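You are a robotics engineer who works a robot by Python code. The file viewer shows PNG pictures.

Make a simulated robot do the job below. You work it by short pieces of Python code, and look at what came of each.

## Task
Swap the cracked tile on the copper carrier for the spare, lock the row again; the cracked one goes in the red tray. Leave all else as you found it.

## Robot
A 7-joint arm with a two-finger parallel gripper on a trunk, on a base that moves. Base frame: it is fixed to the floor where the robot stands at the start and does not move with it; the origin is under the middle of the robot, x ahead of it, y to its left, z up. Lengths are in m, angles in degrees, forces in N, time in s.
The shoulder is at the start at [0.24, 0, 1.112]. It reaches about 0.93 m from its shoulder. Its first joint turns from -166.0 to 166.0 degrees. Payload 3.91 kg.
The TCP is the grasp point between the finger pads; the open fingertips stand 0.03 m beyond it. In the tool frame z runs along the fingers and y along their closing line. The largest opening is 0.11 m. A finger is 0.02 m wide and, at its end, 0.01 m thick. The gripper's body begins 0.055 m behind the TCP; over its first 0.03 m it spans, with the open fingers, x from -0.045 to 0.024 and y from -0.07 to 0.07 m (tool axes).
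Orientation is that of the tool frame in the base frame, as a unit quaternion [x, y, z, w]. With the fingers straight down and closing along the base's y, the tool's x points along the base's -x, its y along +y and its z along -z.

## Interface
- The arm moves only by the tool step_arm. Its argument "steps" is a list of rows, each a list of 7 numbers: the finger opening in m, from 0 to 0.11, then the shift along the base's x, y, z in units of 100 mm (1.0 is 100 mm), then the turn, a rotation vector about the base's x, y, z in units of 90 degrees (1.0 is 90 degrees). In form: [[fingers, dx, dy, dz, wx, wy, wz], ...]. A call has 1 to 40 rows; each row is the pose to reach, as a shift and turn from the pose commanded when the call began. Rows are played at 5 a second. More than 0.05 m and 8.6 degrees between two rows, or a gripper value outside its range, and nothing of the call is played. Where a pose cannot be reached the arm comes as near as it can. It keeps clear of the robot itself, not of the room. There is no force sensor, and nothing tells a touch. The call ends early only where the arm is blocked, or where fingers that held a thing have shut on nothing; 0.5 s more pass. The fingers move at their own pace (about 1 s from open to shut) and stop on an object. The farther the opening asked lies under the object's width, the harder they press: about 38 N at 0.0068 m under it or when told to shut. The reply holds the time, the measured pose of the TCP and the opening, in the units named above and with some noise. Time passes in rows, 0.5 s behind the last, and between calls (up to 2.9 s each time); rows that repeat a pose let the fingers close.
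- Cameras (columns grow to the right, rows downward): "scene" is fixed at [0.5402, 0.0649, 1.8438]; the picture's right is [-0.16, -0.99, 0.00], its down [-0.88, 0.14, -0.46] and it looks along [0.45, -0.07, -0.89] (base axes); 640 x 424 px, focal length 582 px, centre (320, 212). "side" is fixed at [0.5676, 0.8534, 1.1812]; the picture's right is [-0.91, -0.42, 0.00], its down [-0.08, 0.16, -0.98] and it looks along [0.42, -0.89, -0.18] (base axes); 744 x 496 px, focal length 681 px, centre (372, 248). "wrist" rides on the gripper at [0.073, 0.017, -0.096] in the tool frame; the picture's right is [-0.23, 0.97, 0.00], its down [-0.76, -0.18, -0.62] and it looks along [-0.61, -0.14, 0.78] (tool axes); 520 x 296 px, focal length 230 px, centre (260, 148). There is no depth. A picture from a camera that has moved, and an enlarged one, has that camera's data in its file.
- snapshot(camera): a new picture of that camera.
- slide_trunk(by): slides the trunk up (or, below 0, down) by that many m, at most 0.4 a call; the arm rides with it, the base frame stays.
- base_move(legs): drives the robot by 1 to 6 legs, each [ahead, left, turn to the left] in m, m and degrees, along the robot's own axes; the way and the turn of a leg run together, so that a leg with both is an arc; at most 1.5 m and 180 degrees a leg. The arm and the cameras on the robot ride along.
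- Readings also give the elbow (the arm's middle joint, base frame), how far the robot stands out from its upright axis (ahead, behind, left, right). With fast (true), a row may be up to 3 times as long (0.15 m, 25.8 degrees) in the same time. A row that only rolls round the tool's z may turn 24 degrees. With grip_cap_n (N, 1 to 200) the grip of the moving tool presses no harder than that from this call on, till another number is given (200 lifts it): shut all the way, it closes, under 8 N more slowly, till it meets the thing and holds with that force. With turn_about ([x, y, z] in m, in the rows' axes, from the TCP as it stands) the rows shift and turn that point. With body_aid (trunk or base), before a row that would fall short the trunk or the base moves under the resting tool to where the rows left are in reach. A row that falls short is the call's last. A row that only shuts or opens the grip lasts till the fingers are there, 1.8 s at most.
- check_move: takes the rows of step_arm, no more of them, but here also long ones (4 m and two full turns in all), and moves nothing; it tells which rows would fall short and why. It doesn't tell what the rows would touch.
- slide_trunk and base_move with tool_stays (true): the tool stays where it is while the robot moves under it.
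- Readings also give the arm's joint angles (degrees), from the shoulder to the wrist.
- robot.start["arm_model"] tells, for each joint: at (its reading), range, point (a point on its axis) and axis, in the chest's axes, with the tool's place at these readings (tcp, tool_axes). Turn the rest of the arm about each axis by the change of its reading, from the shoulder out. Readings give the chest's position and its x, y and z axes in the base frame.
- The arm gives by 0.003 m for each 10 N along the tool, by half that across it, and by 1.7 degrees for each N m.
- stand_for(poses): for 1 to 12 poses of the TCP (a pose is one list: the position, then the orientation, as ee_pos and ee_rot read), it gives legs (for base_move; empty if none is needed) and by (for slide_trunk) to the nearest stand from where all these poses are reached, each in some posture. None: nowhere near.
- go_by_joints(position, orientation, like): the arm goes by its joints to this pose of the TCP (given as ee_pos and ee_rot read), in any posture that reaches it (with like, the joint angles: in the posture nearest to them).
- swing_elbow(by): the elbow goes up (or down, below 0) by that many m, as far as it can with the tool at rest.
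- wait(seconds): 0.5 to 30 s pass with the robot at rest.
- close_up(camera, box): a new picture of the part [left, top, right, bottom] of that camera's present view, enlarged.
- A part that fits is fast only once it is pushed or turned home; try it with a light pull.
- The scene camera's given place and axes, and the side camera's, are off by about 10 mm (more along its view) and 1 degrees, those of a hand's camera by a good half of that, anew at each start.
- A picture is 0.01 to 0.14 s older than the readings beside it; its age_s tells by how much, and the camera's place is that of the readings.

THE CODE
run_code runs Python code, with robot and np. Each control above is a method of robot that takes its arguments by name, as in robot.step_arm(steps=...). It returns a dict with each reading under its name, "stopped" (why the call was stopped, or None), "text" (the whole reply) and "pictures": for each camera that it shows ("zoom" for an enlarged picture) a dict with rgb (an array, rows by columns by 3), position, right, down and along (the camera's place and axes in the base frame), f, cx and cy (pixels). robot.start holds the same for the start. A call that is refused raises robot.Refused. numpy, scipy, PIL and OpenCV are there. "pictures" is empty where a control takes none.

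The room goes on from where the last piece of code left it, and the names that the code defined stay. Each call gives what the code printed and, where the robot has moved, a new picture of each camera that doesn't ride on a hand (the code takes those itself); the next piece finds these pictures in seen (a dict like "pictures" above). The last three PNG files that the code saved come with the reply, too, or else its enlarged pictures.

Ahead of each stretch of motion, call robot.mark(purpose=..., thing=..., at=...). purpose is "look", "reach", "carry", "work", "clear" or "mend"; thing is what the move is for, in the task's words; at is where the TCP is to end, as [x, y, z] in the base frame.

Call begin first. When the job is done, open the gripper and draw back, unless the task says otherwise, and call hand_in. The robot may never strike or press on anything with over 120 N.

Request:
begin()

```text
The code runs in /workdir/runs/start0.
time: 0.0
ee_pos: [0.5023, 0.3252, 1.0842]
ee_rot: [0.0, 1.0, 0.0, 0.0]
finger_gap: 0.11
joint angles: [-107.3, 95.1, 65.9, 113.8, 74.9, 109.7, 169.8]
elbow: [0.1624, 0.3486, 1.157]
trunk travel left (down, up): [-0.627, 0.055]
robot x, y, heading: [-0.0038, -0.0028, -0.3]
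stands out: [0.546, 0.34, 0.416, 0.34]
chest position: [0.1394, 0.0007, 1.1117]
chest axes: [[1.0, 0.0, 0.0], [0.0, 1.0, 0.0], [0.0, 0.0, 1.0]]
at 0 s; pictures: scene, side
```

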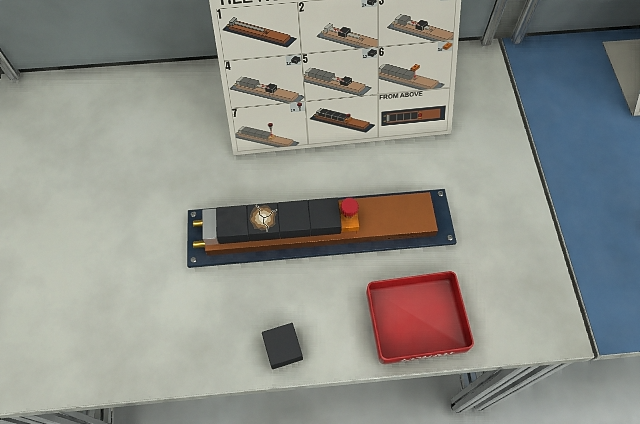

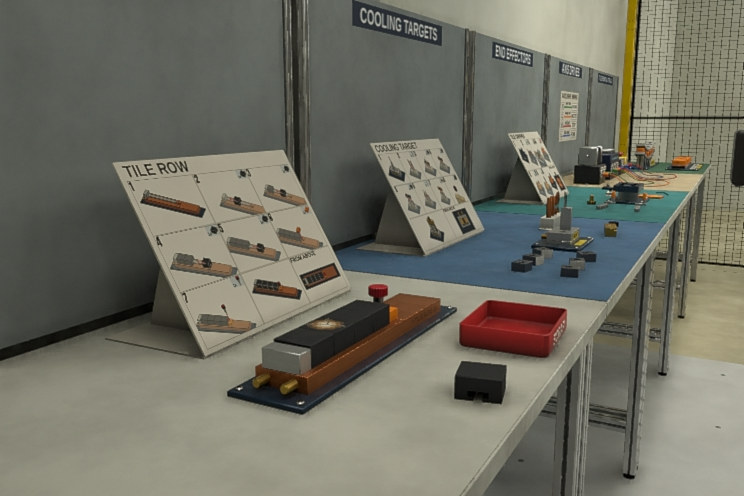

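```python
from PIL import Image
def save(p,name): Image.fromarray(np.asarray(p['rgb']).astype('uint8')).save(name)
print(robot.start.keys())
print(robot.start['arm_model'])
for k,p in robot.start['pictures'].items():
    print(k,{a:b for a,b in p.items() if a!='rgb'})
r=robot.close_up(camera='scene',box=[205,0,465,165]); save(r['pictures']['zoom'],'a.png'); print(r['text'])
r=robot.close_up(camera='scene',box=[180,160,465,290]); save(r['pictures']['zoom'],'b.png')
r=robot.close_up(camera='side',box=[215,265,470,425]); save(r['pictures']['zoom'],'c.png')
```

```text
dict_keys(['stopped', 'text', 'time', 'ee_pos', 'ee_rot', 'finger_gap', 'joint angles', 'elbow', 'trunk travel left (down, up)', 'robot x, y, heading', 'stands out', 'chest position', 'chest axes', 'pictures', 'arm_model'])
{'at': [-107.27, 95.12, 65.87, 113.77, 74.87, 109.67, 169.77], 'range': [[-164.0, 164.0], [-66.0, 124.0], [-147.0, 147.0], [2.0, 147.0], [-164.0, 164.0], [-115.0, 115.0], [-172.0, 172.0]], 'point': [[0.1, 0.0, 0.1], [0.1, 0.0, 0.0], [0.0681, 0.1027, 0.0096], [0.0246, 0.3507, 0.0465], [0.1344, 0.3655, 0.094], [0.3612, 0.3246, 0.1764], [0.3612, 0.3246, 0.1064]], 'axis': [[0.0, 0.0, -1.0], [0.9549, 0.297, 0.0], [-0.2958, 0.9511, 0.0893], [0.3662, 0.1993, -0.9089], [0.9266, -0.1672, 0.3367], [0.1775, 0.9841, 0.0001], [0.0002, 0.0, -1.0]], 'slides': [False, False, False, False, False, False, False], 'tcp': [0.3613, 0.3246, -0.0286], 'tool_axes': [[-1.0, 0.0, -0.0002], [0.0, 1.0, 0.0], [0.0002, 0.0, -1.0]]}
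scene {'position': array([0.5402, 0.0649, 1.8438]), 'right': array([-0.1624, -0.9867,  0.    ]), 'down': array([-0.8764,  0.1443, -0.4595]), 'along': array([ 0.4534, -0.0746, -0.8882]), 'f': 582.5, 'cx': 320.0, 'cy': 212.0, 'age_s': 0.098}
wrist {'position': array([0.4291, 0.3405, 1.1781]), 'right': array([2.268e-01, 9.739e-01, 1.000e-04]), 'down': array([ 0.7617, -0.1775,  0.6231]), 'along': array([ 0.6069, -0.1413, -0.7821]), 'f': 230.0, 'cx': 260.0, 'cy': 148.0, 'age_s': 0.026}
side {'position': array([0.5676, 0.8534, 1.1812]), 'right': array([-0.9061, -0.423 ,  0.    ]), 'down': array([-0.0756,  0.1619, -0.9839]), 'along': array([ 0.4162, -0.8916, -0.1786]), 'f': 681.4, 'cx': 372.0, 'cy': 248.0, 'age_s': 0.094}
2.46 times; it has an f, cx and cy of its own
at 0 s; pictures: a.png, b.png, c.png
```

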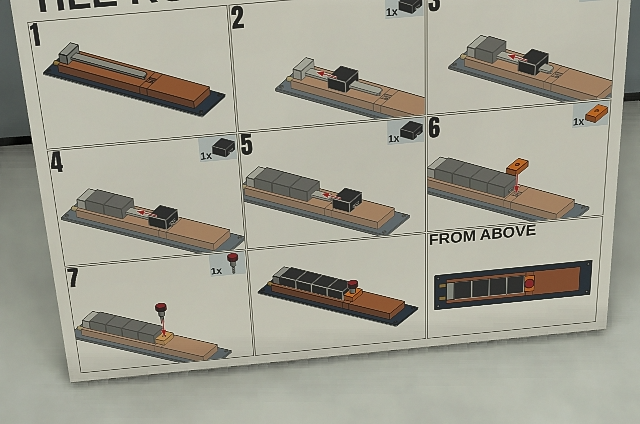

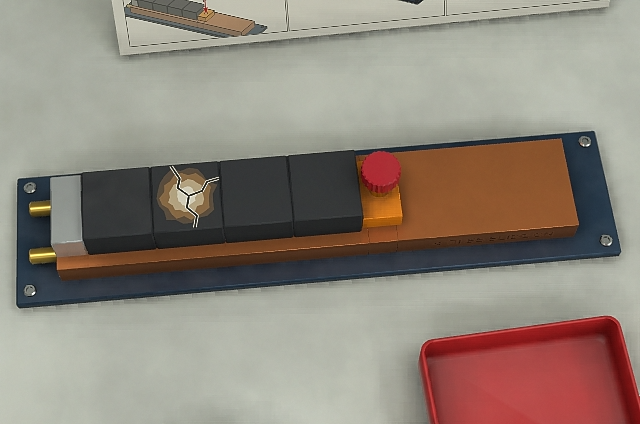

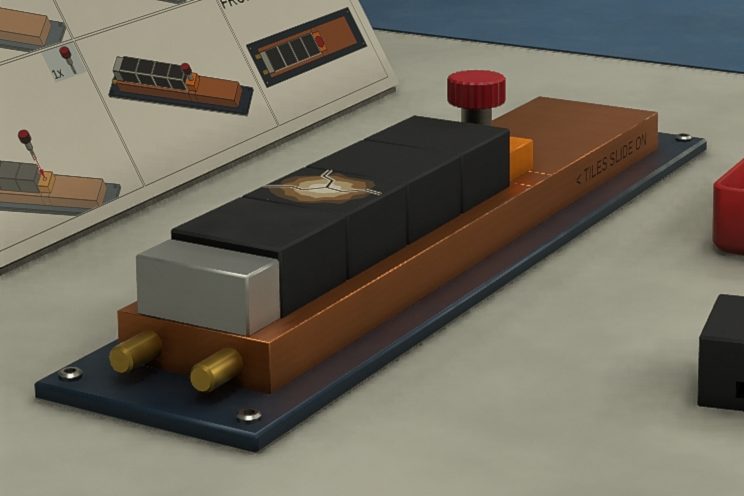

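```python
def zoom(cam,box,name):
    r=robot.close_up(camera=cam,box=box); p=r['pictures']['zoom']; save(p,name); return p
zoom('scene',[215,5,305,65],'a.png')
zoom('scene',[372,38,462,98],'b.png')
zoom('scene',[225,95,315,155],'c.png')
```

```text
at 0 s; pictures: a.png, b.png, c.png
```

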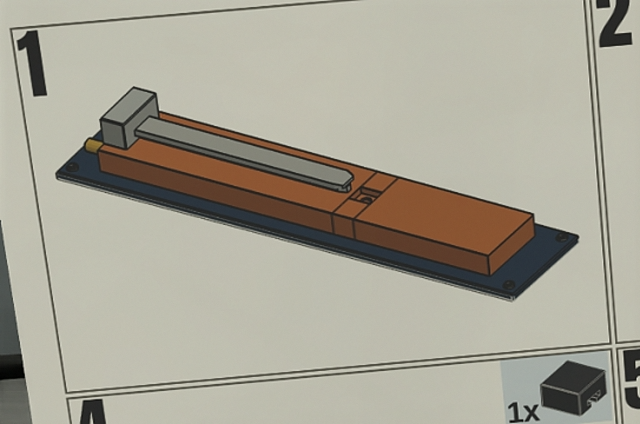

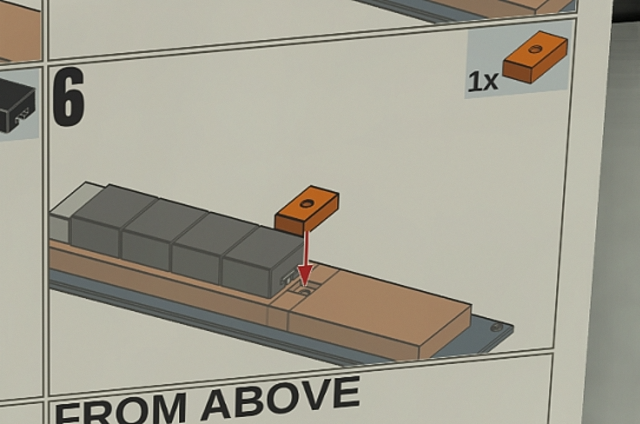

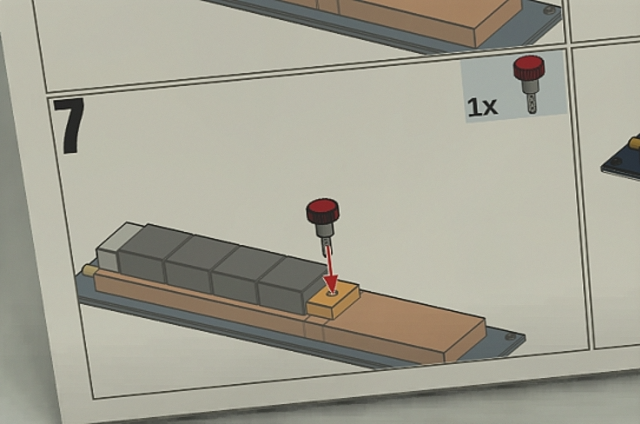

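```python
zoom('side',[440,350,530,410],'a.png')
zoom('scene',[295,5,385,65],'b.png')
zoom('side',[340,275,430,335],'c.png')
```

```text
at 0 s; pictures: a.png, b.png, c.png
```

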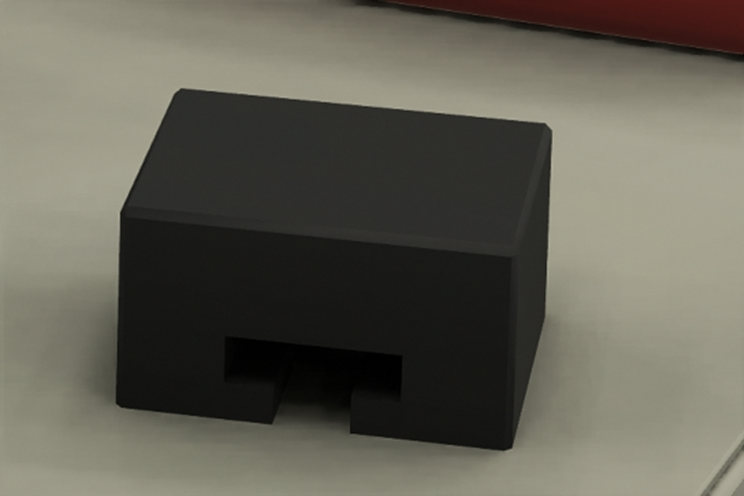

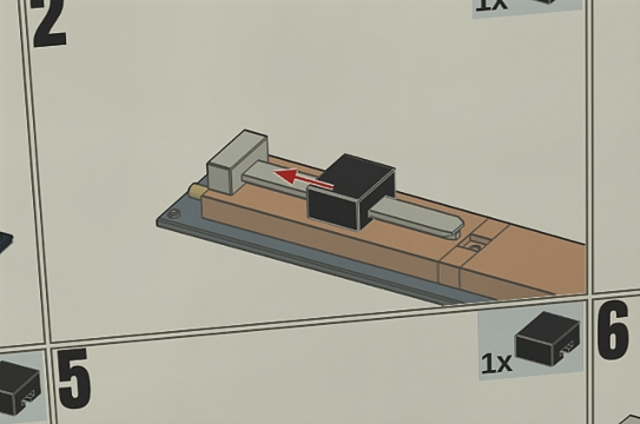

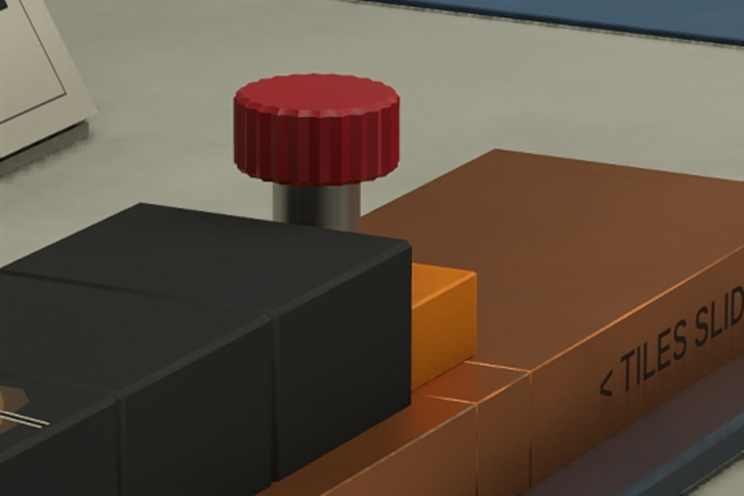

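```python
zoom('scene',[305,185,395,245],'a.png')
zoom('scene',[238,315,328,375],'b.png')
r=robot.snapshot(camera='wrist'); save(r['pictures']['wrist'],'c.png')
```

```text
at 0 s; pictures: a.png, b.png, c.png
```

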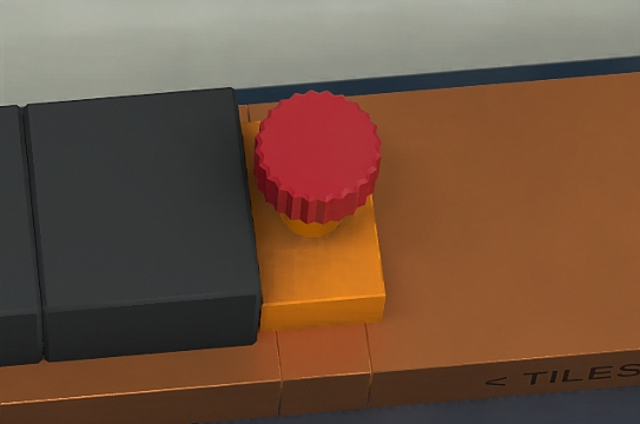

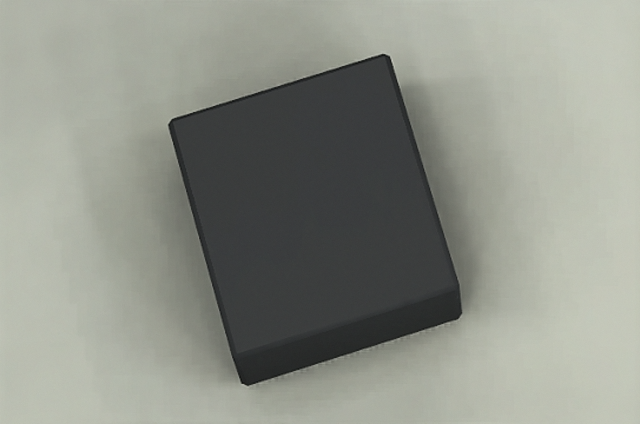

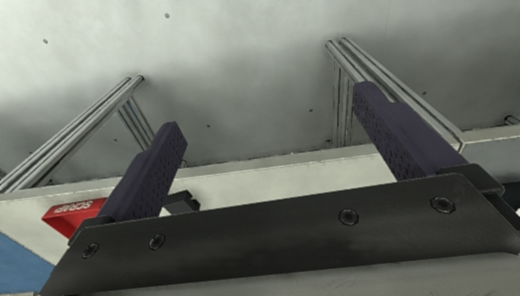

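```python
zoom('scene',[284,98,314,118],'a.png')
zoom('scene',[252,23,282,43],'b.png')
zoom('scene',[254,120,290,144],'c.png')
```

```text
at 0 s; pictures: a.png, b.png, c.png
```

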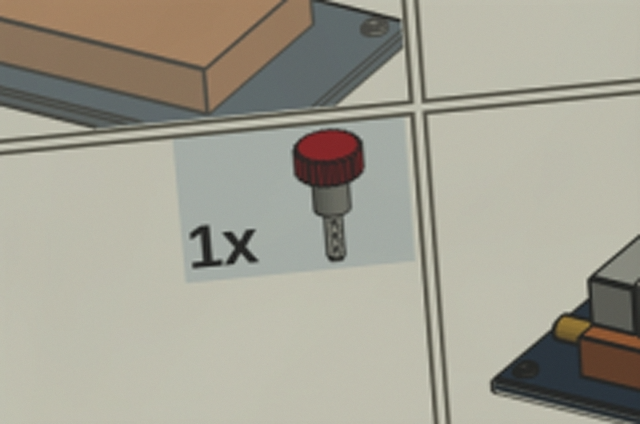

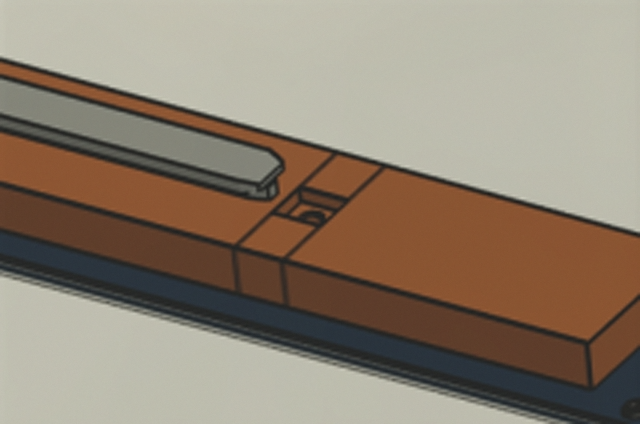

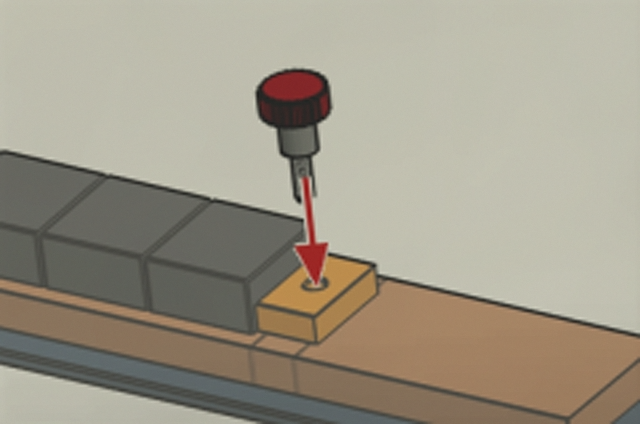

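```python
zoom('side',[100,140,370,320],'a.png')
zoom('side',[180,270,285,340],'b.png')
zoom('side',[128,175,218,235],'c.png')
```

```text
at 0 s; pictures: a.png, b.png, c.png
```

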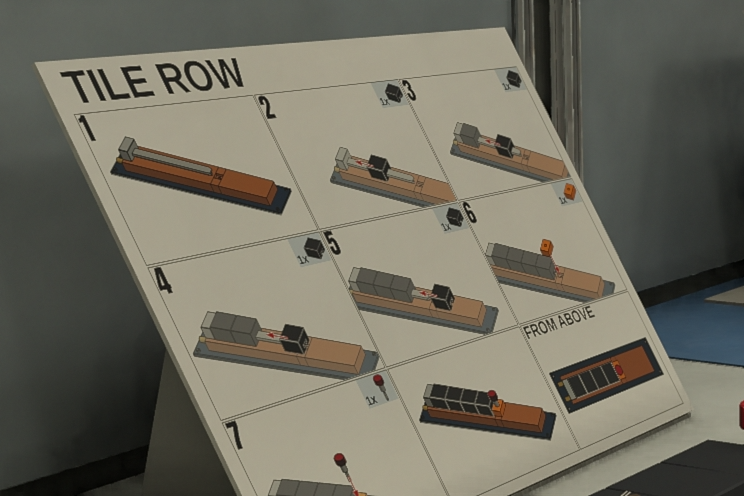

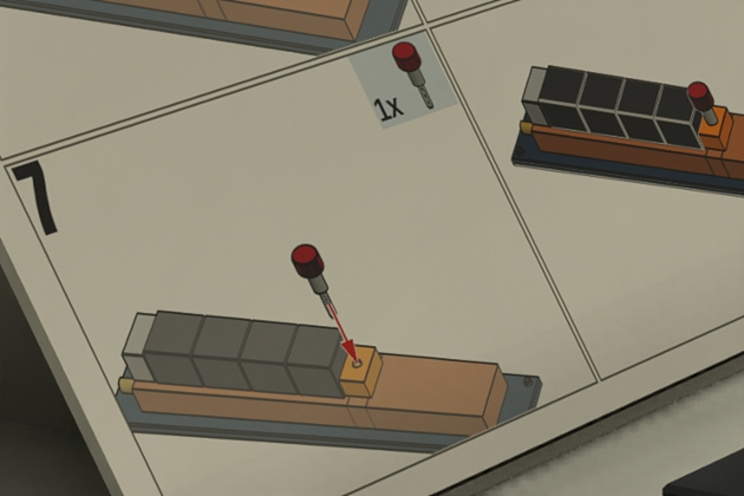

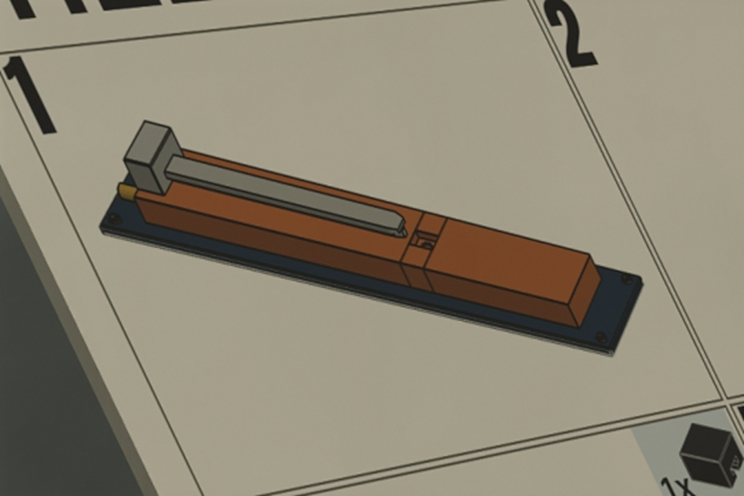

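```python
Z={}
Z['sL']=zoom('scene',[180,200,286,270],'a.png')
Z['sM']=zoom('scene',[270,185,376,255],'b.png')
Z['sR']=zoom('scene',[360,182,466,252],'c.png')
for k,p in Z.items(): print(k,{a:b for a,b in p.items() if a!='rgb'},p['rgb'].shape)
```

```text
sL {'position': array([0.5402, 0.0649, 1.8438]), 'right': array([-0.1624, -0.9867,  0.    ]), 'down': array([-0.8764,  0.1443, -0.4595]), 'along': array([ 0.4534, -0.0746, -0.8882]), 'f': 3516.8, 'cx': 845.3, 'cy': 73.1, 'age_s': 0.098} (424, 640, 3)
sM {'position': array([0.5402, 0.0649, 1.8438]), 'right': array([-0.1624, -0.9867,  0.    ]), 'down': array([-0.8764,  0.1443, -0.4595]), 'along': array([ 0.4534, -0.0746, -0.8882]), 'f': 3516.8, 'cx': 301.9, 'cy': 163.7, 'age_s': 0.098} (424, 640, 3)
sR {'position': array([0.5402, 0.0649, 1.8438]), 'right': array([-0.1624, -0.9867,  0.    ]), 'down': array([-0.8764,  0.1443, -0.4595]), 'along': array([ 0.4534, -0.0746, -0.8882]), 'f': 3516.8, 'cx': -241.5, 'cy': 181.8, 'age_s': 0.098} (424, 640, 3)
at 0 s; pictures: a.png, b.png, c.png
```

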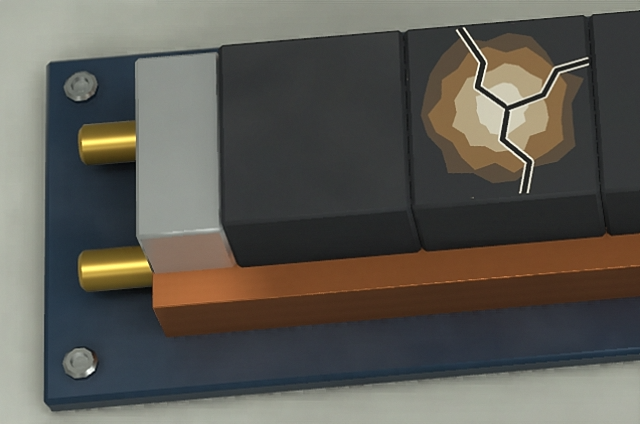

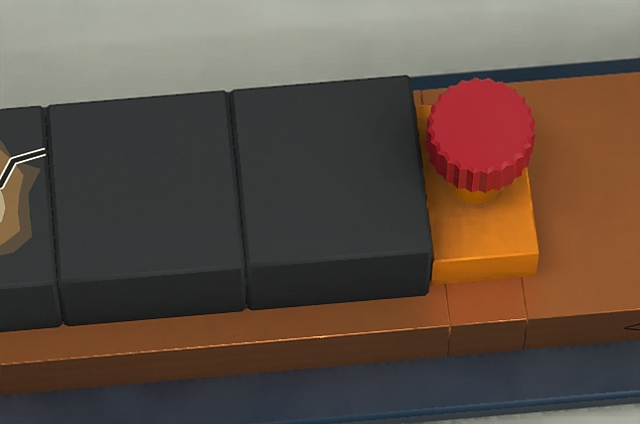

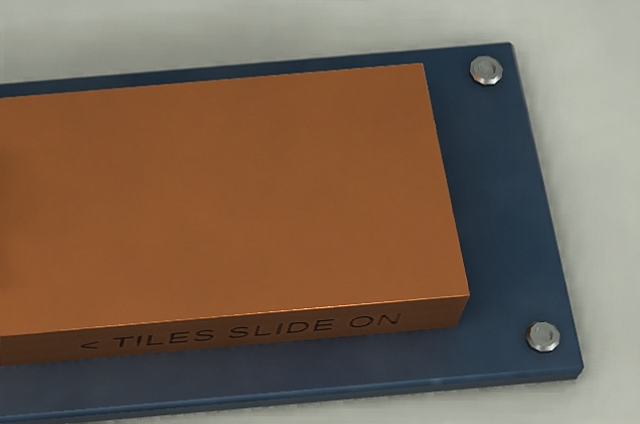

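```python
Z['dL']=zoom('side',[220,330,355,420],'a.png')
Z['dR']=zoom('side',[335,275,470,365],'b.png')
Z['dT']=zoom('side',[430,295,595,405],'c.png')
for k,p in Z.items(): print(k,{a:b for a,b in p.items() if a in('f','cx','cy')},p['rgb'].shape)
```

```text
sL {'f': 3516.8, 'cx': 845.3, 'cy': 73.1} (424, 640, 3)
sM {'f': 3516.8, 'cx': 301.9, 'cy': 163.7} (424, 640, 3)
sR {'f': 3516.8, 'cx': -241.5, 'cy': 181.8} (424, 640, 3)
dL {'f': 3755.1, 'cx': 837.7, 'cy': -451.9} (496, 744, 3)
dR {'f': 3755.1, 'cx': 203.9, 'cy': -148.8} (496, 744, 3)
dT {'f': 3072.4, 'cx': -261.5, 'cy': -211.9} (496, 744, 3)
at 0 s; pictures: a.png, b.png, c.png
```

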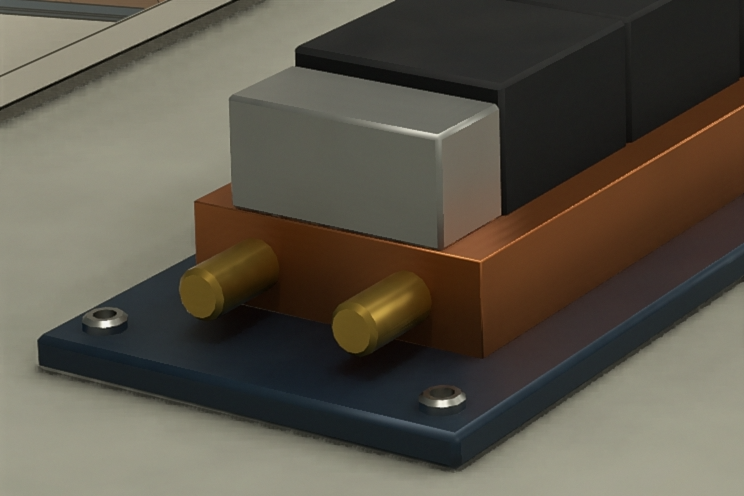

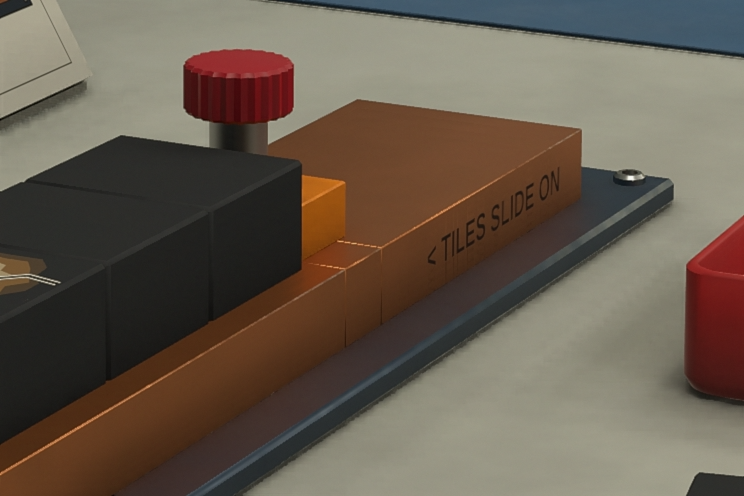

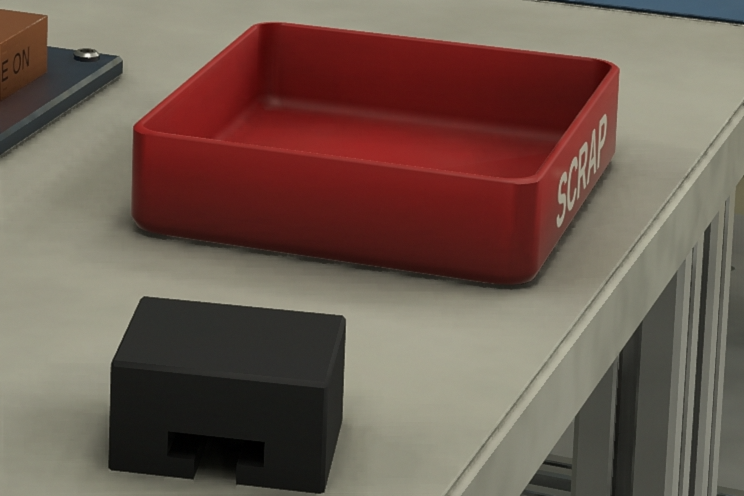

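```python
from scipy.spatial.transform import Rotation as R
from scipy.optimize import least_squares
np.set_printoptions(precision=4,suppress=True,linewidth=160)
def ray(p,u,v):
    d=p['along']+p['right']*(u-p['cx'])/p['f']+p['down']*(v-p['cy'])/p['f']; return np.array(p['position']),d/np.linalg.norm(d)
def tri(*rays):
    A=np.zeros((3,3));b=np.zeros(3)
    for o,d in rays:
        M=np.eye(3)-np.outer(d,d);A+=M;b+=M@o
    x=np.linalg.solve(A,b);return x,[np.linalg.norm(np.cross(x-o,d)) for o,d in rays]
def onz(p,u,v,z):
    o,d=ray(p,u,v);return o+d*(z-o[2])/d[2]
def proj(p,X):
    d=np.asarray(X)-p['position'];z=d@p['along'];return np.stack([p['cx']+p['f']*(d@p['right'])/z,p['cy']+p['f']*(d@p['down'])/z],-1)
Z['sS']=robot.close_up(camera='scene',box=[238,315,328,375])['pictures']['zoom']
Z['dS']=robot.close_up(camera='side',box=[440,350,530,410])['pictures']['zoom']
C={'screwLF':[('sL',81,86),('dL',105,315)],
'screwLN':[('sL',80,362),('dL',442,392)],
'screwRN':[('sR',544,335),('dR',629,173)],
'cuLN':[('sL',154,307),('dL',482,262)],
'cuLNb':[('sL',166,337),('dL',483,358)],
'cuRN':[('sR',469,295),('dR',582,128)],
'cuRF':[('sR',423,63),('dR',358,99)],
'seam1':[('sM',449,326),('dR',346,268)],
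'seam2':[('sM',526,320),('dR',382,248)],
'knob':[('sM',481,125),('dR',238,62)],
'orange':[('sM',538,253),('dR',346,181)],
't4RN':[('sM',430,254),('dR',302,161)],
't4RF':[('sM',410,75),('dR',121,135)],
't1LN':[('sL',222,222),('dL',502,87)],
't1LF':[('sL',219,46),('dL',295,45)],
'stopLN':[('sL',137,235),('dL',439,135)],
'spLF':[('sS',169,120),('dS',121,207)],
'spLN':[('sS',232,358),('dS',513,251)],
'spRN':[('sS',459,287),('dS',551,124)],
'spRF':[('sS',390,53),('dS',177,88)],
}
P={}
for k,v in C.items():
    x,e=tri(*[ray(Z[a],u,w) for a,u,w in v]);P[k]=x;print(k,x,np.round(e,4))
```

```text
screwLF [1.0573 0.2129 0.8718] [0.0123 0.0123]
screwLN [0.9657 0.2201 0.8721] [0.0113 0.0113]
screwRN [ 0.9389 -0.2452  0.8709] [0.0068 0.0068]
cuLN [0.971  0.1944 0.891 ] [0.0115 0.0115]
cuLNb [0.9709 0.1947 0.8693] [0.0114 0.0114]
cuRN [ 0.9466 -0.2202  0.8908] [0.0072 0.0072]
cuRF [ 1.0254 -0.2267  0.8909] [0.0081 0.0081]
seam1 [ 0.9564 -0.0514  0.891 ] [0.0089 0.0089]
seam2 [ 0.955  -0.0743  0.8906] [0.0086 0.0086]
knob [ 0.9953 -0.0663  0.9415] [0.0088 0.0088]
orange [ 0.9683 -0.0797  0.907 ] [0.0088 0.0088]
t4RN [ 0.967  -0.0466  0.9209] [0.0085 0.0085]
t4RF [ 1.0251 -0.0517  0.9212] [0.0096 0.0096]
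t1LN [0.9803 0.1687 0.9213] [0.0116 0.0116]
t1LF [1.0371 0.1644 0.9223] [0.0117 0.0117]
stopLN [0.9818 0.1935 0.9179] [0.0117 0.0117]
spLF [0.8122 0.1156 0.8903] [0.0083 0.0083]
spLN [0.7558 0.1084 0.8897] [0.0073 0.0073]
spRN [0.7637 0.0547 0.8895] [0.0071 0.0071]
spRF [0.8204 0.0621 0.8895] [0.0079 0.0079]
at 0 s; pictures: 026_zoom.png, 027_zoom.png
```

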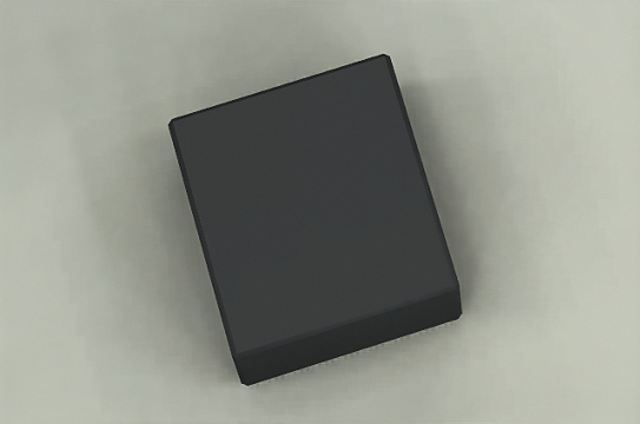

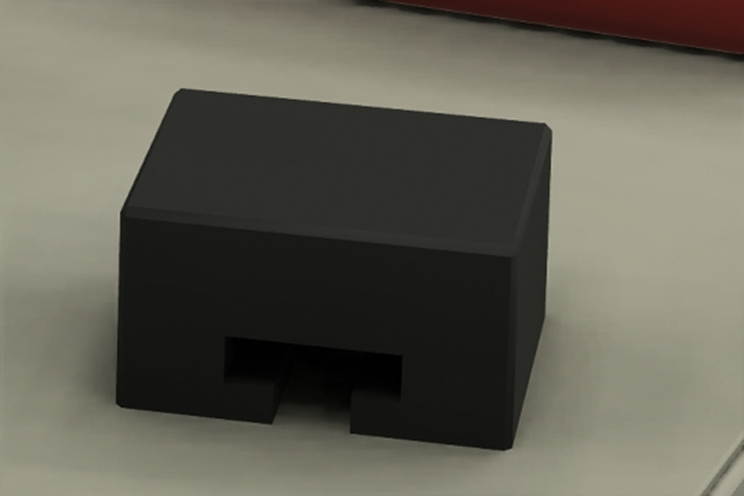

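```python
R0=R.from_quat([0,1,0,0])
def ori(yaw): return R.from_euler('z',yaw,degrees=True)*R0
sc=robot.start['pictures']['scene']
for n,(u,v) in dict(sheetL=(233,155),sheetR=(452,133),edgeL=(0,416),edgeR=(594,358),trayc=(420,320)).items(): print(n,onz(sc,u,v,0.86))
poses=[[0.995,-0.066,0.96]+list(ori(0).as_quat()),[1.005,0.085,0.925]+list(ori(87).as_quat()),[0.985,-0.2,0.925]+list(ori(87).as_quat()),[0.79,0.085,0.895]+list(ori(98).as_quat()),[0.78,-0.15,0.9]+list(ori(90).as_quat())]
print(robot.stand_for(poses=poses)['text'])
r=robot.close_up(camera='wrist',box=[90,100,230,230]);save(r['pictures']['zoom'],'a.png');Z['w0a']=r['pictures']['zoom']
r=robot.close_up(camera='wrist',box=[330,60,490,190]);save(r['pictures']['zoom'],'b.png');Z['w0b']=r['pictures']['zoom']
for k in('w0a','w0b'):print({a:b for a,b in Z[k].items() if a!='rgb'},Z[k]['rgb'].shape)
print(r.keys())
```

```text
sheetL [1.1975 0.1333 0.86  ]
sheetR [ 1.178  -0.3136  0.86  ]
edgeL [0.7612 0.5506 0.86  ]
edgeR [ 0.6945 -0.4279  0.86  ]
trayc [ 0.806  -0.1547  0.86  ]
legs: [[0.225, 0.0, 0.0]]
by: 0.0
{'position': array([0.4291, 0.3405, 1.1781]), 'right': array([0.2268, 0.9739, 0.0001]), 'down': array([ 0.7617, -0.1775,  0.6231]), 'along': array([ 0.6069, -0.1413, -0.7821]), 'f': 523.6, 'cx': 487.7, 'cy': 109.3, 'age_s': 0.026} (296, 520, 3)
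{'position': array([0.4291, 0.3405, 1.1781]), 'right': array([0.2268, 0.9739, 0.0001]), 'down': array([ 0.7617, -0.1775,  0.6231]), 'along': array([ 0.6069, -0.1413, -0.7821]), 'f': 523.6, 'cx': -72.0, 'cy': 200.4, 'age_s': 0.026} (296, 520, 3)
dict_keys(['stopped', 'text', '2.28 times; it has an f, cx and cy of its own', 'pictures'])
at 0 s; pictures: scene, side, a.png, b.png
```

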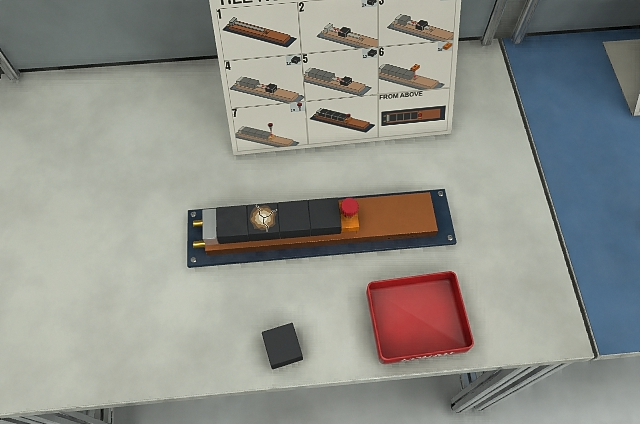

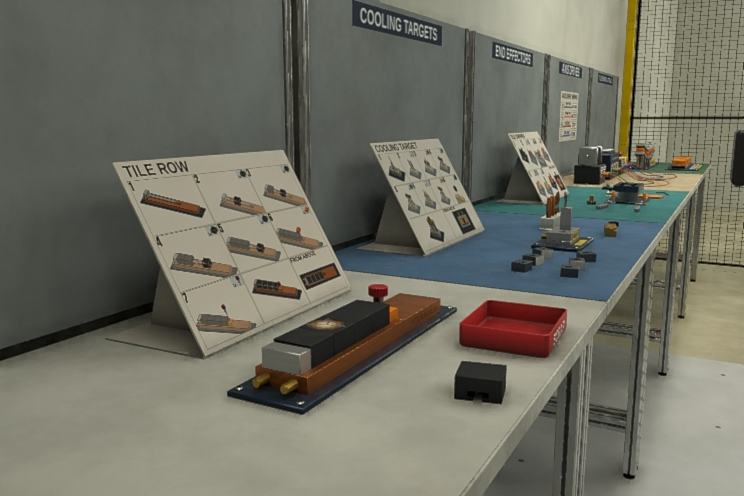

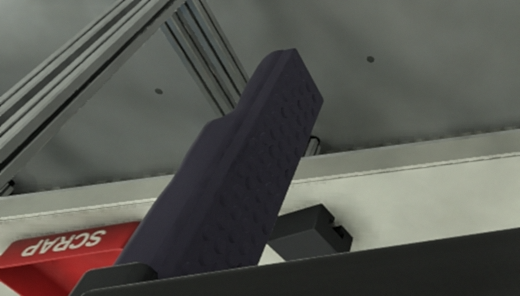

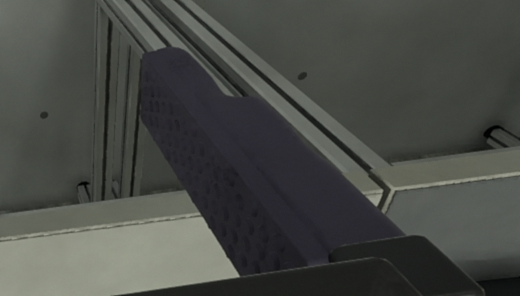

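```python
robot.mark(purpose='reach',thing='red knob of the row lock',at=[0.737,0.325,1.084])
r=robot.base_move(legs=[[0.235,0,0]])
print(r['text']); last=r
for k,p in r['pictures'].items(): print(k,{a:b for a,b in p.items() if a!='rgb'})
W=[]
p=robot.snapshot(camera='wrist'); print(p['text']); p=p['pictures']['wrist']; W.append(p); save(p,'a.png')
```

```text
time: 2.0
ee_pos: [0.734, 0.3237, 1.084]
ee_rot: [0.001, 1.0, 0.0, 0.0]
finger_gap: 0.11
joint angles: [-107.3, 95.1, 65.9, 113.8, 74.9, 109.7, 169.8]
elbow: [0.3978, 0.3476, 1.1577]
trunk travel left (down, up): [-0.627, 0.055]
robot x, y, heading: [0.23, 0.0019, -0.2]
stands out: [0.547, 0.34, 0.416, 0.34]
chest position: [0.3728, 0.0003, 1.1129]
chest axes: [[1.0, -0.0018, -0.0003], [0.0018, 1.0, 0.0], [0.0003, 0.0, 1.0]]
taken
at 2 s; pictures: scene, side, a.png
```

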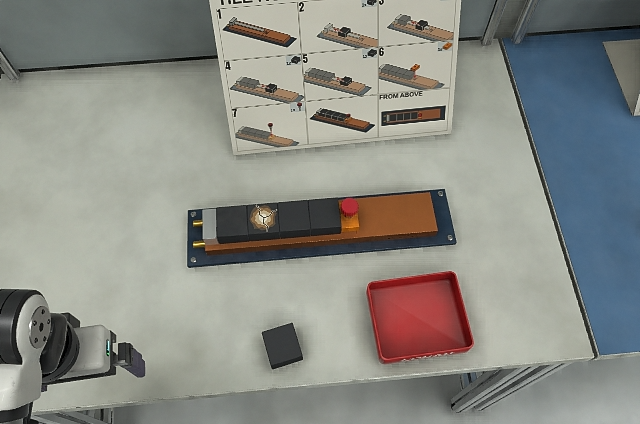

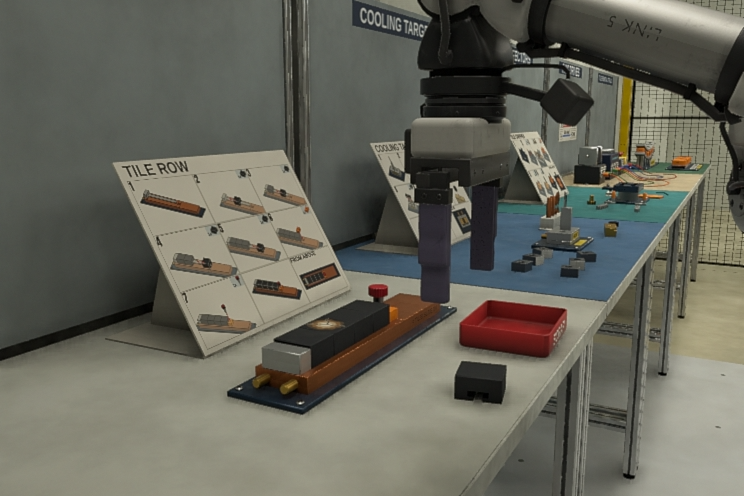

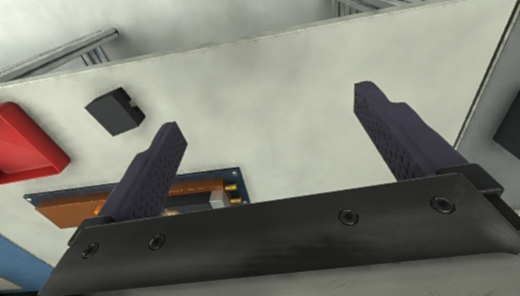

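```python
Z['d1f']=zoom('side',[395,225,530,315],'a.png')
Z['s1f']=zoom('scene',[70,320,176,390],'b.png')
Z['w1a']=zoom('wrist',[60,80,170,143],'c.png')
for k in('d1f','s1f','w1a'):print({a:b for a,b in Z[k].items() if a!='rgb'},Z[k]['rgb'].shape)
print(W[0]['position'])
```

```text
{'position': array([0.5676, 0.8534, 1.1812]), 'right': array([-0.9061, -0.423 ,  0.    ]), 'down': array([-0.0756,  0.1619, -0.9839]), 'along': array([ 0.4162, -0.8916, -0.1786]), 'f': 3755.1, 'cx': -126.8, 'cy': 126.8, 'age_s': 0.074} (496, 744, 3)
{'position': array([0.5402, 0.0649, 1.8438]), 'right': array([-0.1624, -0.9867,  0.    ]), 'down': array([-0.8764,  0.1443, -0.4595]), 'along': array([ 0.4534, -0.0746, -0.8882]), 'f': 3516.8, 'cx': 1509.4, 'cy': -651.4, 'age_s': 0.077} (424, 640, 3)
{'position': array([0.6614, 0.3401, 1.1784]), 'right': array([0.2289, 0.9734, 0.0009]), 'down': array([ 0.7611, -0.1795,  0.6234]), 'along': array([ 0.6069, -0.142 , -0.7819]), 'f': 1080.4, 'cx': 941.3, 'cy': 319.5, 'age_s': 0.039} (296, 520, 3)
[0.6614 0.3401 1.1784]
at 2 s; pictures: a.png, b.png, c.png
```

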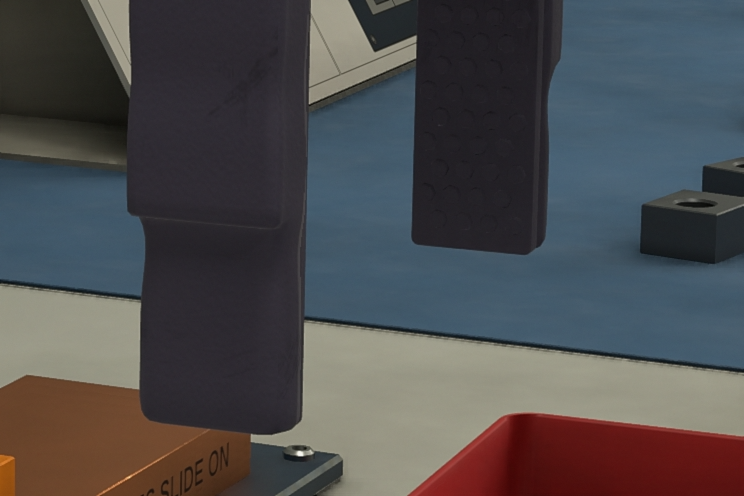

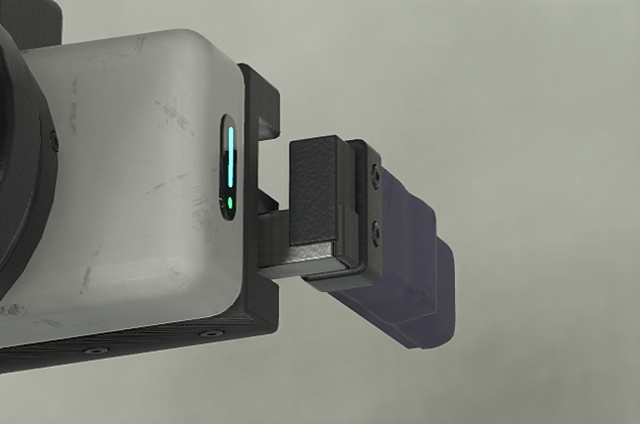

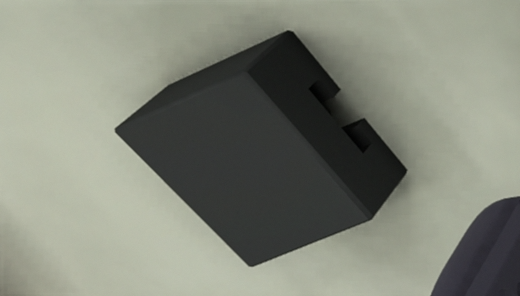

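```python
Z['w1b']=zoom('wrist',[175,160,262,210],'a.png')
Z['w1c']=zoom('wrist',[10,180,97,230],'b.png')
for k in('w1b','w1c'):print({a:b for a,b in Z[k].items() if a!='rgb'},Z[k]['rgb'].shape)
```

```text
{'position': array([0.6614, 0.3401, 1.1784]), 'right': array([0.2289, 0.9734, 0.0009]), 'down': array([ 0.7611, -0.1795,  0.6234]), 'along': array([ 0.6069, -0.142 , -0.7819]), 'f': 1361.3, 'cx': 505.7, 'cy': -71.0, 'age_s': 0.039} (296, 520, 3)
{'position': array([0.6614, 0.3401, 1.1784]), 'right': array([0.2289, 0.9734, 0.0009]), 'down': array([ 0.7611, -0.1795,  0.6234]), 'along': array([ 0.6069, -0.142 , -0.7819]), 'f': 1361.3, 'cx': 1482.5, 'cy': -189.4, 'age_s': 0.039} (296, 520, 3)
at 2 s; pictures: a.png, b.png
```

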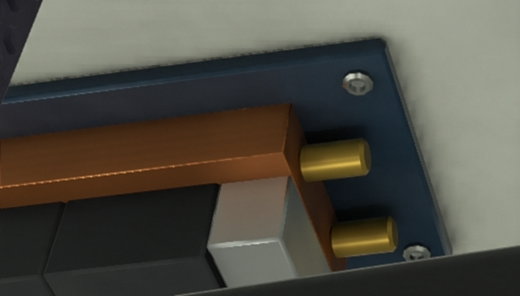

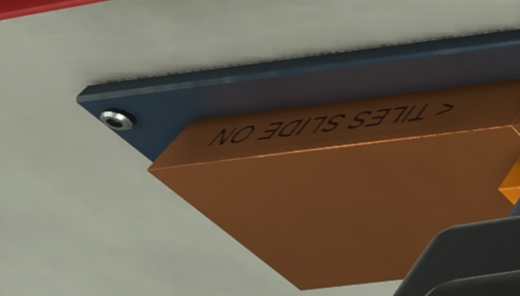

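```python
def camR(p):
    M=np.stack([p['right'],p['down'],p['along']],1);U,_,Vt=np.linalg.svd(M);return U@Vt
w0=robot.start['pictures']['wrist']
R_tc=R0.as_matrix().T@camR(w0); t_tc=np.array([0.073,0.0165,-0.095])
def toolpose(p):
    Rt=camR(p)@R_tc.T; return Rt,np.array(p['position'])-Rt@t_tc
ST={0:w0,1:W[0]}   # stations: wrist pictures
def kind(k): return {'s':0,'d':1,'w':2}[k[0]]
import re
def stn(k): return int(re.match(r'[sdw](\d+)',k).group(1))
def add(name,*obs): C.setdefault(name,[]).extend(obs)
add('spLN',('w1a',246,70));add('spLF',('w1a',372,219));add('spRF',('w1a',249,268));add('spRN',('w1a',113,130))
add('screwLN',('w1b',357,85));add('cuLN',('w1b',285,151));add('cuLNb',('w1b',291,103));add('stopLN',('w1b',281,239))
add('screwRN',('w1c',115,121));add('cuRN',('w1c',148,169));add('cuRF',('w1c',301,290));add('seam2',('w1c',514,126))
# finger obs: (picture, sx, sy, gap, u, v)  pad tip corners
F=[('w0a',1,-1,.11,296,47),('w0a',-1,-1,.11,324,99),('w0b',1,1,.11,143,53),('w0b',-1,1,.11,139,115),
   ('d1f',-1,-1,.11,411.5,243),('d1f',1,-1,.11,532,255),('d1f',1,1,.11,302,424)]
LEV=[['screwLF','screwLN','screwRN'],['cuLN','cuRN','cuRF','seam1','seam2'],['spLF','spLN','spRN','spRF'],['t4RN','t4RF','t1LN','t1LF']]
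def corr(p,c,s=None):
    Rm=camR(p);pos=np.array(p['position'],float)
    if s is not None:
        Rm=R.from_rotvec(s[3:]).as_matrix()@Rm;pos=pos+s[:3]
    pos=pos+Rm@c[:3];Rm=Rm@R.from_rotvec(c[3:]).as_matrix()
    q=dict(p);q.update(position=pos,right=Rm[:,0],down=Rm[:,1],along=Rm[:,2]);return q
CAL={}
def BA(verbose=True):
    names=[k for k in C if len(C[k])>1];sts=sorted(ST)
    for k in names:
        if k not in P: P[k]=tri(*[ray(Z[a],u,w) for a,u,w in C[k]])[0]
    def unpack(x):
        cams=x[:18].reshape(3,6);tf=x[18:23];s=x[23:23+6*len(sts)].reshape(-1,6);L=x[23+6*len(sts):].reshape(-1,3)
        return cams,tf,dict(zip(sts,s)),dict(zip(names,L))
    def res(x,lab=None):
        cams,tf,s,L=unpack(x);out=[];cache={}
        def cam(a):
            if a not in cache: cache[a]=corr(Z[a],cams[kind(a)],s[stn(a)] if a[0]=='w' else None)
            return cache[a]
        def ob(a,X,u,v,n,sig=0.0004):
            c=cam(a);dz=(X-c['position'])@c['along'];e=(proj(c,X)-[u,v])/c['f']*dz
            out.extend(e/sig)
            if lab is not None: lab.append((n,a,np.round(e*1000,2)))
        for k in names:
            for a,u,v in C[k]: ob(a,L[k],u,v,k)
        for a,sx,sy,g,u,v in F:
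            Rt,t=toolpose(corr(ST[stn(a)],np.zeros(6),s[stn(a)]))
            ob(a,t+Rt@(np.array([sx*(0.01+tf[3]),sy*(g/2+tf[4]),0.03])+tf[:3]),u,v,'F%d%d'%(sx,sy))
        for g in LEV:
            z=np.array([L[k][2] for k in g if k in L]);out.extend((z-z.mean())/0.0003)
        for i in range(3):
            f=1 if i<2 else .6
            out.extend(cams[i,:3]/(np.array([.008,.008,.015])*f));out.extend(cams[i,3:]/(np.radians(.8)*f))
        out.extend(tf/np.array([.001,.001,.0015,.0005,.0005]))
        for k in sts: out.extend(s[k][:3]/.0006);out.extend(s[k][3:]/np.radians(.1))
        return np.array(out)
    x0=np.concatenate([np.zeros(23+6*len(sts))]+[P[k] for k in names])
    sol=least_squares(res,x0,x_scale=1e-3,loss='soft_l1',f_scale=2)
    cams,tf,s,L=unpack(sol.x);P.update(L);CAL.update(cams=cams,tf=tf,s=s)
    lab=[];res(sol.x,lab)
    cov=np.linalg.inv(sol.jac.T@sol.jac);sd=unpack(np.sqrt(np.diag(cov)))[3]
    if verbose:
        print('cost',sol.cost);print('cams mm',cams[:,:3]*1000,'deg',np.degrees(cams[:,3:]));print('tf',tf*1000)
        for k in sts: print('st',k,s[k][:3]*1000,np.degrees(s[k][3:]))
        for k in names: print(k,L[k],np.round(sd[k]*1000,1))
        print([l for l in lab if np.abs(l[2]).max()>0.7])
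BA()
```

```text
cost 18.75235160585221
cams mm [[-2.3896 11.1886 40.0699]
 [ 1.6306 -7.7501  8.0993]
 [-1.1489  0.8936 -1.9365]] deg [[-0.6783 -0.0852 -0.6633]
 [-0.5753 -0.1424  0.0773]
 [-0.0832 -0.1258  0.0202]]
tf [-0.0677  0.0621 -0.0381 -0.3818  0.6615]
st 0 [ 0.  0. -0.] [0. 0. 0.]
st 1 [0.0257 0.0037 0.0215] [-0.0391 -0.0016 -0.0077]
screwLF [1.0413 0.2157 0.8705] [4.2 2.3 3. ]
screwLN [0.9533 0.2205 0.8706] [3.2 2.  3. ]
screwRN [ 0.9281 -0.227   0.8705] [3.6 7.  3. ]
cuLN [0.9582 0.1964 0.8896] [3.2 2.2 2.8]
cuLNb [0.9583 0.1962 0.8681] [3.2 2.2 3. ]
cuRN [ 0.9356 -0.2027  0.8898] [3.6 6.6 2.8]
cuRF [ 1.0113 -0.2076  0.8897] [4.4 6.8 2.8]
seam1 [ 0.9445 -0.0408  0.8899] [3.4 4.6 2.8]
seam2 [ 0.9434 -0.0626  0.8898] [3.4 4.8 2.8]
knob [ 0.9819 -0.0539  0.9395] [3.7 4.7 2.4]
orange [ 0.956  -0.0675  0.9058] [3.5 4.9 2.7]
t4RN [ 0.9546 -0.0356  0.9196] [3.4 4.5 2.5]
t4RF [ 1.0104 -0.0395  0.9196] [4.  4.6 2.6]
t1LN [0.9671 0.1716 0.9196] [3.2 2.3 2.5]
t1LF [1.022  0.1684 0.9198] [3.8 2.5 2.5]
stopLN [0.9685 0.1955 0.9159] [3.2 2.2 2.5]
spLF [0.8049 0.1167 0.8895] [1.9 2.7 2.6]
spLN [0.7502 0.109  0.8893] [1.6 2.7 2.6]
spRN [0.758  0.0576 0.8893] [1.7 3.3 2.6]
spRF [0.8129 0.0658 0.8893] [2.  3.2 2.6]
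[]
at 2 s; pictures: none, as the robot has not moved
```

```python
from scipy.ndimage import uniform_filter1d
S=dict(p=toolpose(W[0])[1].copy(),yaw=-0.1,g=0.11)
print(S)
def plan(wps,v=0.04,w=7.5,ramp=2.0):
    # wps: (pos,yaw,gap[,v]) ; returns rows of absolute [g,x,y,z,yaw], smoothed in time
    q=[np.r_[S['g'],S['p'],S['yaw']]];T=[0]
    for wp in wps:
        a=np.r_[q[-1][0] if wp[2] is None else wp[2],wp[0],q[-1][4] if wp[1] is None else wp[1]]
        vv=wp[3] if len(wp)>3 else v
        T.append(T[-1]+max(np.linalg.norm(a[1:4]-q[-1][1:4])/vv,abs(a[4]-q[-1][4])/w,1e-3));q.append(a)
    q=np.array(q);tot=T[-1]+ramp;n=int(np.ceil(tot-1e-6));out=[]
    for t in np.arange(1,n+1)*tot/n:
        tt=t-np.linspace(0,ramp,41);out.append([np.interp(tt,T,q[:,j]).mean() for j in range(5)])
    return np.array(out)
def rows(A): return [[float(np.clip(a[0],0,.11))]+[float(x) for x in (a[1:4]-S['p'])*10]+[0.,0.,float((a[4]-S['yaw'])/90)] for a in A]
def yaw_of(Rm): return np.degrees(np.arctan2(-Rm[0,1],Rm[1,1]))
def play(A,**kw):
    global last
    A=np.array(A);r=robot.step_arm(steps=rows(A),**kw);last=r
    S.update(g=A[-1][0],p=A[-1][1:4].copy(),yaw=A[-1][4])
    Rm=R.from_quat(r['ee_rot']).as_matrix()
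    print('rows',len(A),'t',r['time'],'stopped',r['stopped'],'| cmd',S['p'],round(S['yaw'],2),'| ee',np.array(r['ee_pos']),round(yaw_of(Rm),2),'z-axis',Rm[:,2],'gap',r['finger_gap'],'\n  q',r['joint angles'],'elbow',r['elbow'],'trunk',r['trunk travel left (down, up)'])
    if r['stopped']: print(r['text'])
    return r
def go(wps,v=0.04,w=7.5,ramp=2.0,**kw): return play(plan(wps,v,w,ramp),**kw)
def grip(g,n=1,**kw): return play([np.r_[g,S['p'],S['yaw']]]*n,**kw)
CMD={}
def station(i):
    p=robot.snapshot(camera='wrist')['pictures']['wrist'];ST[i]=p;Z['w%d'%i]=p;CMD[i]=(S['p'].copy(),S['yaw'],last['finger_gap'],np.array(last['ee_pos']))
    Rt,t=toolpose(p);print('station',i,'tool by cam',t,round(yaw_of(Rt),2),'minus cmd mm',(t-S['p'])*1000);return p
tgt=np.array([0.984,-0.056,1.01])
A=plan([(tgt,-3.3,0.06)],v=0.045,ramp=3)
print(robot.check_move(steps=rows(A))['text'])
robot.mark(purpose='reach',thing='red knob of the row lock',at=[0.984,-0.056,0.957])
r=play(A); print(r['text']); print(r['pictures'].keys())
save(station(2),'a.png')
Z['d2f']=zoom('side',[305,220,455,320],'b.png')
```

```text
{'p': array([0.7344, 0.3235, 1.0834]), 'yaw': -0.1, 'g': 0.11}
every row is in reach
rows 14 t 5.4 stopped None | cmd [ 0.984 -0.056  1.01 ] -3.3 | ee [ 0.9833 -0.0558  1.0105] -3.32 z-axis [-0.0021 -0.0019 -1.    ] gap 0.06 
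  q [-44.3, 104.7, 87.7, 98.3, 75.0, 90.1, 129.0] elbow [0.7461, 0.2193, 1.2041] trunk [-0.627, 0.055]
time: 5.4
ee_pos: [0.9833, -0.0558, 1.0105]
ee_rot: [0.029, 1.0, -0.001, -0.001]
finger_gap: 0.06
joint angles: [-44.3, 104.7, 87.7, 98.3, 75.0, 90.1, 129.0]
elbow: [0.7461, 0.2193, 1.2041]
joints allow a turn about the tool's z of: [40.0, -300.0]
trunk travel left (down, up): [-0.627, 0.055]
robot x, y, heading: [0.2302, -0.0005, -0.1]
stands out: [0.802, 0.34, 0.34, 0.34]
chest position: [0.3731, 0.0004, 1.1128]
chest axes: [[1.0, -0.0018, 0.0001], [0.0018, 1.0, 0.0], [-0.0001, 0.0, 1.0]]
dict_keys([])
station 2 tool by cam [ 0.9834 -0.0558  1.0101] -3.32 minus cmd mm [-0.6144  0.2034  0.0936]
at 5 s; pictures: scene, side, a.png, b.png
```

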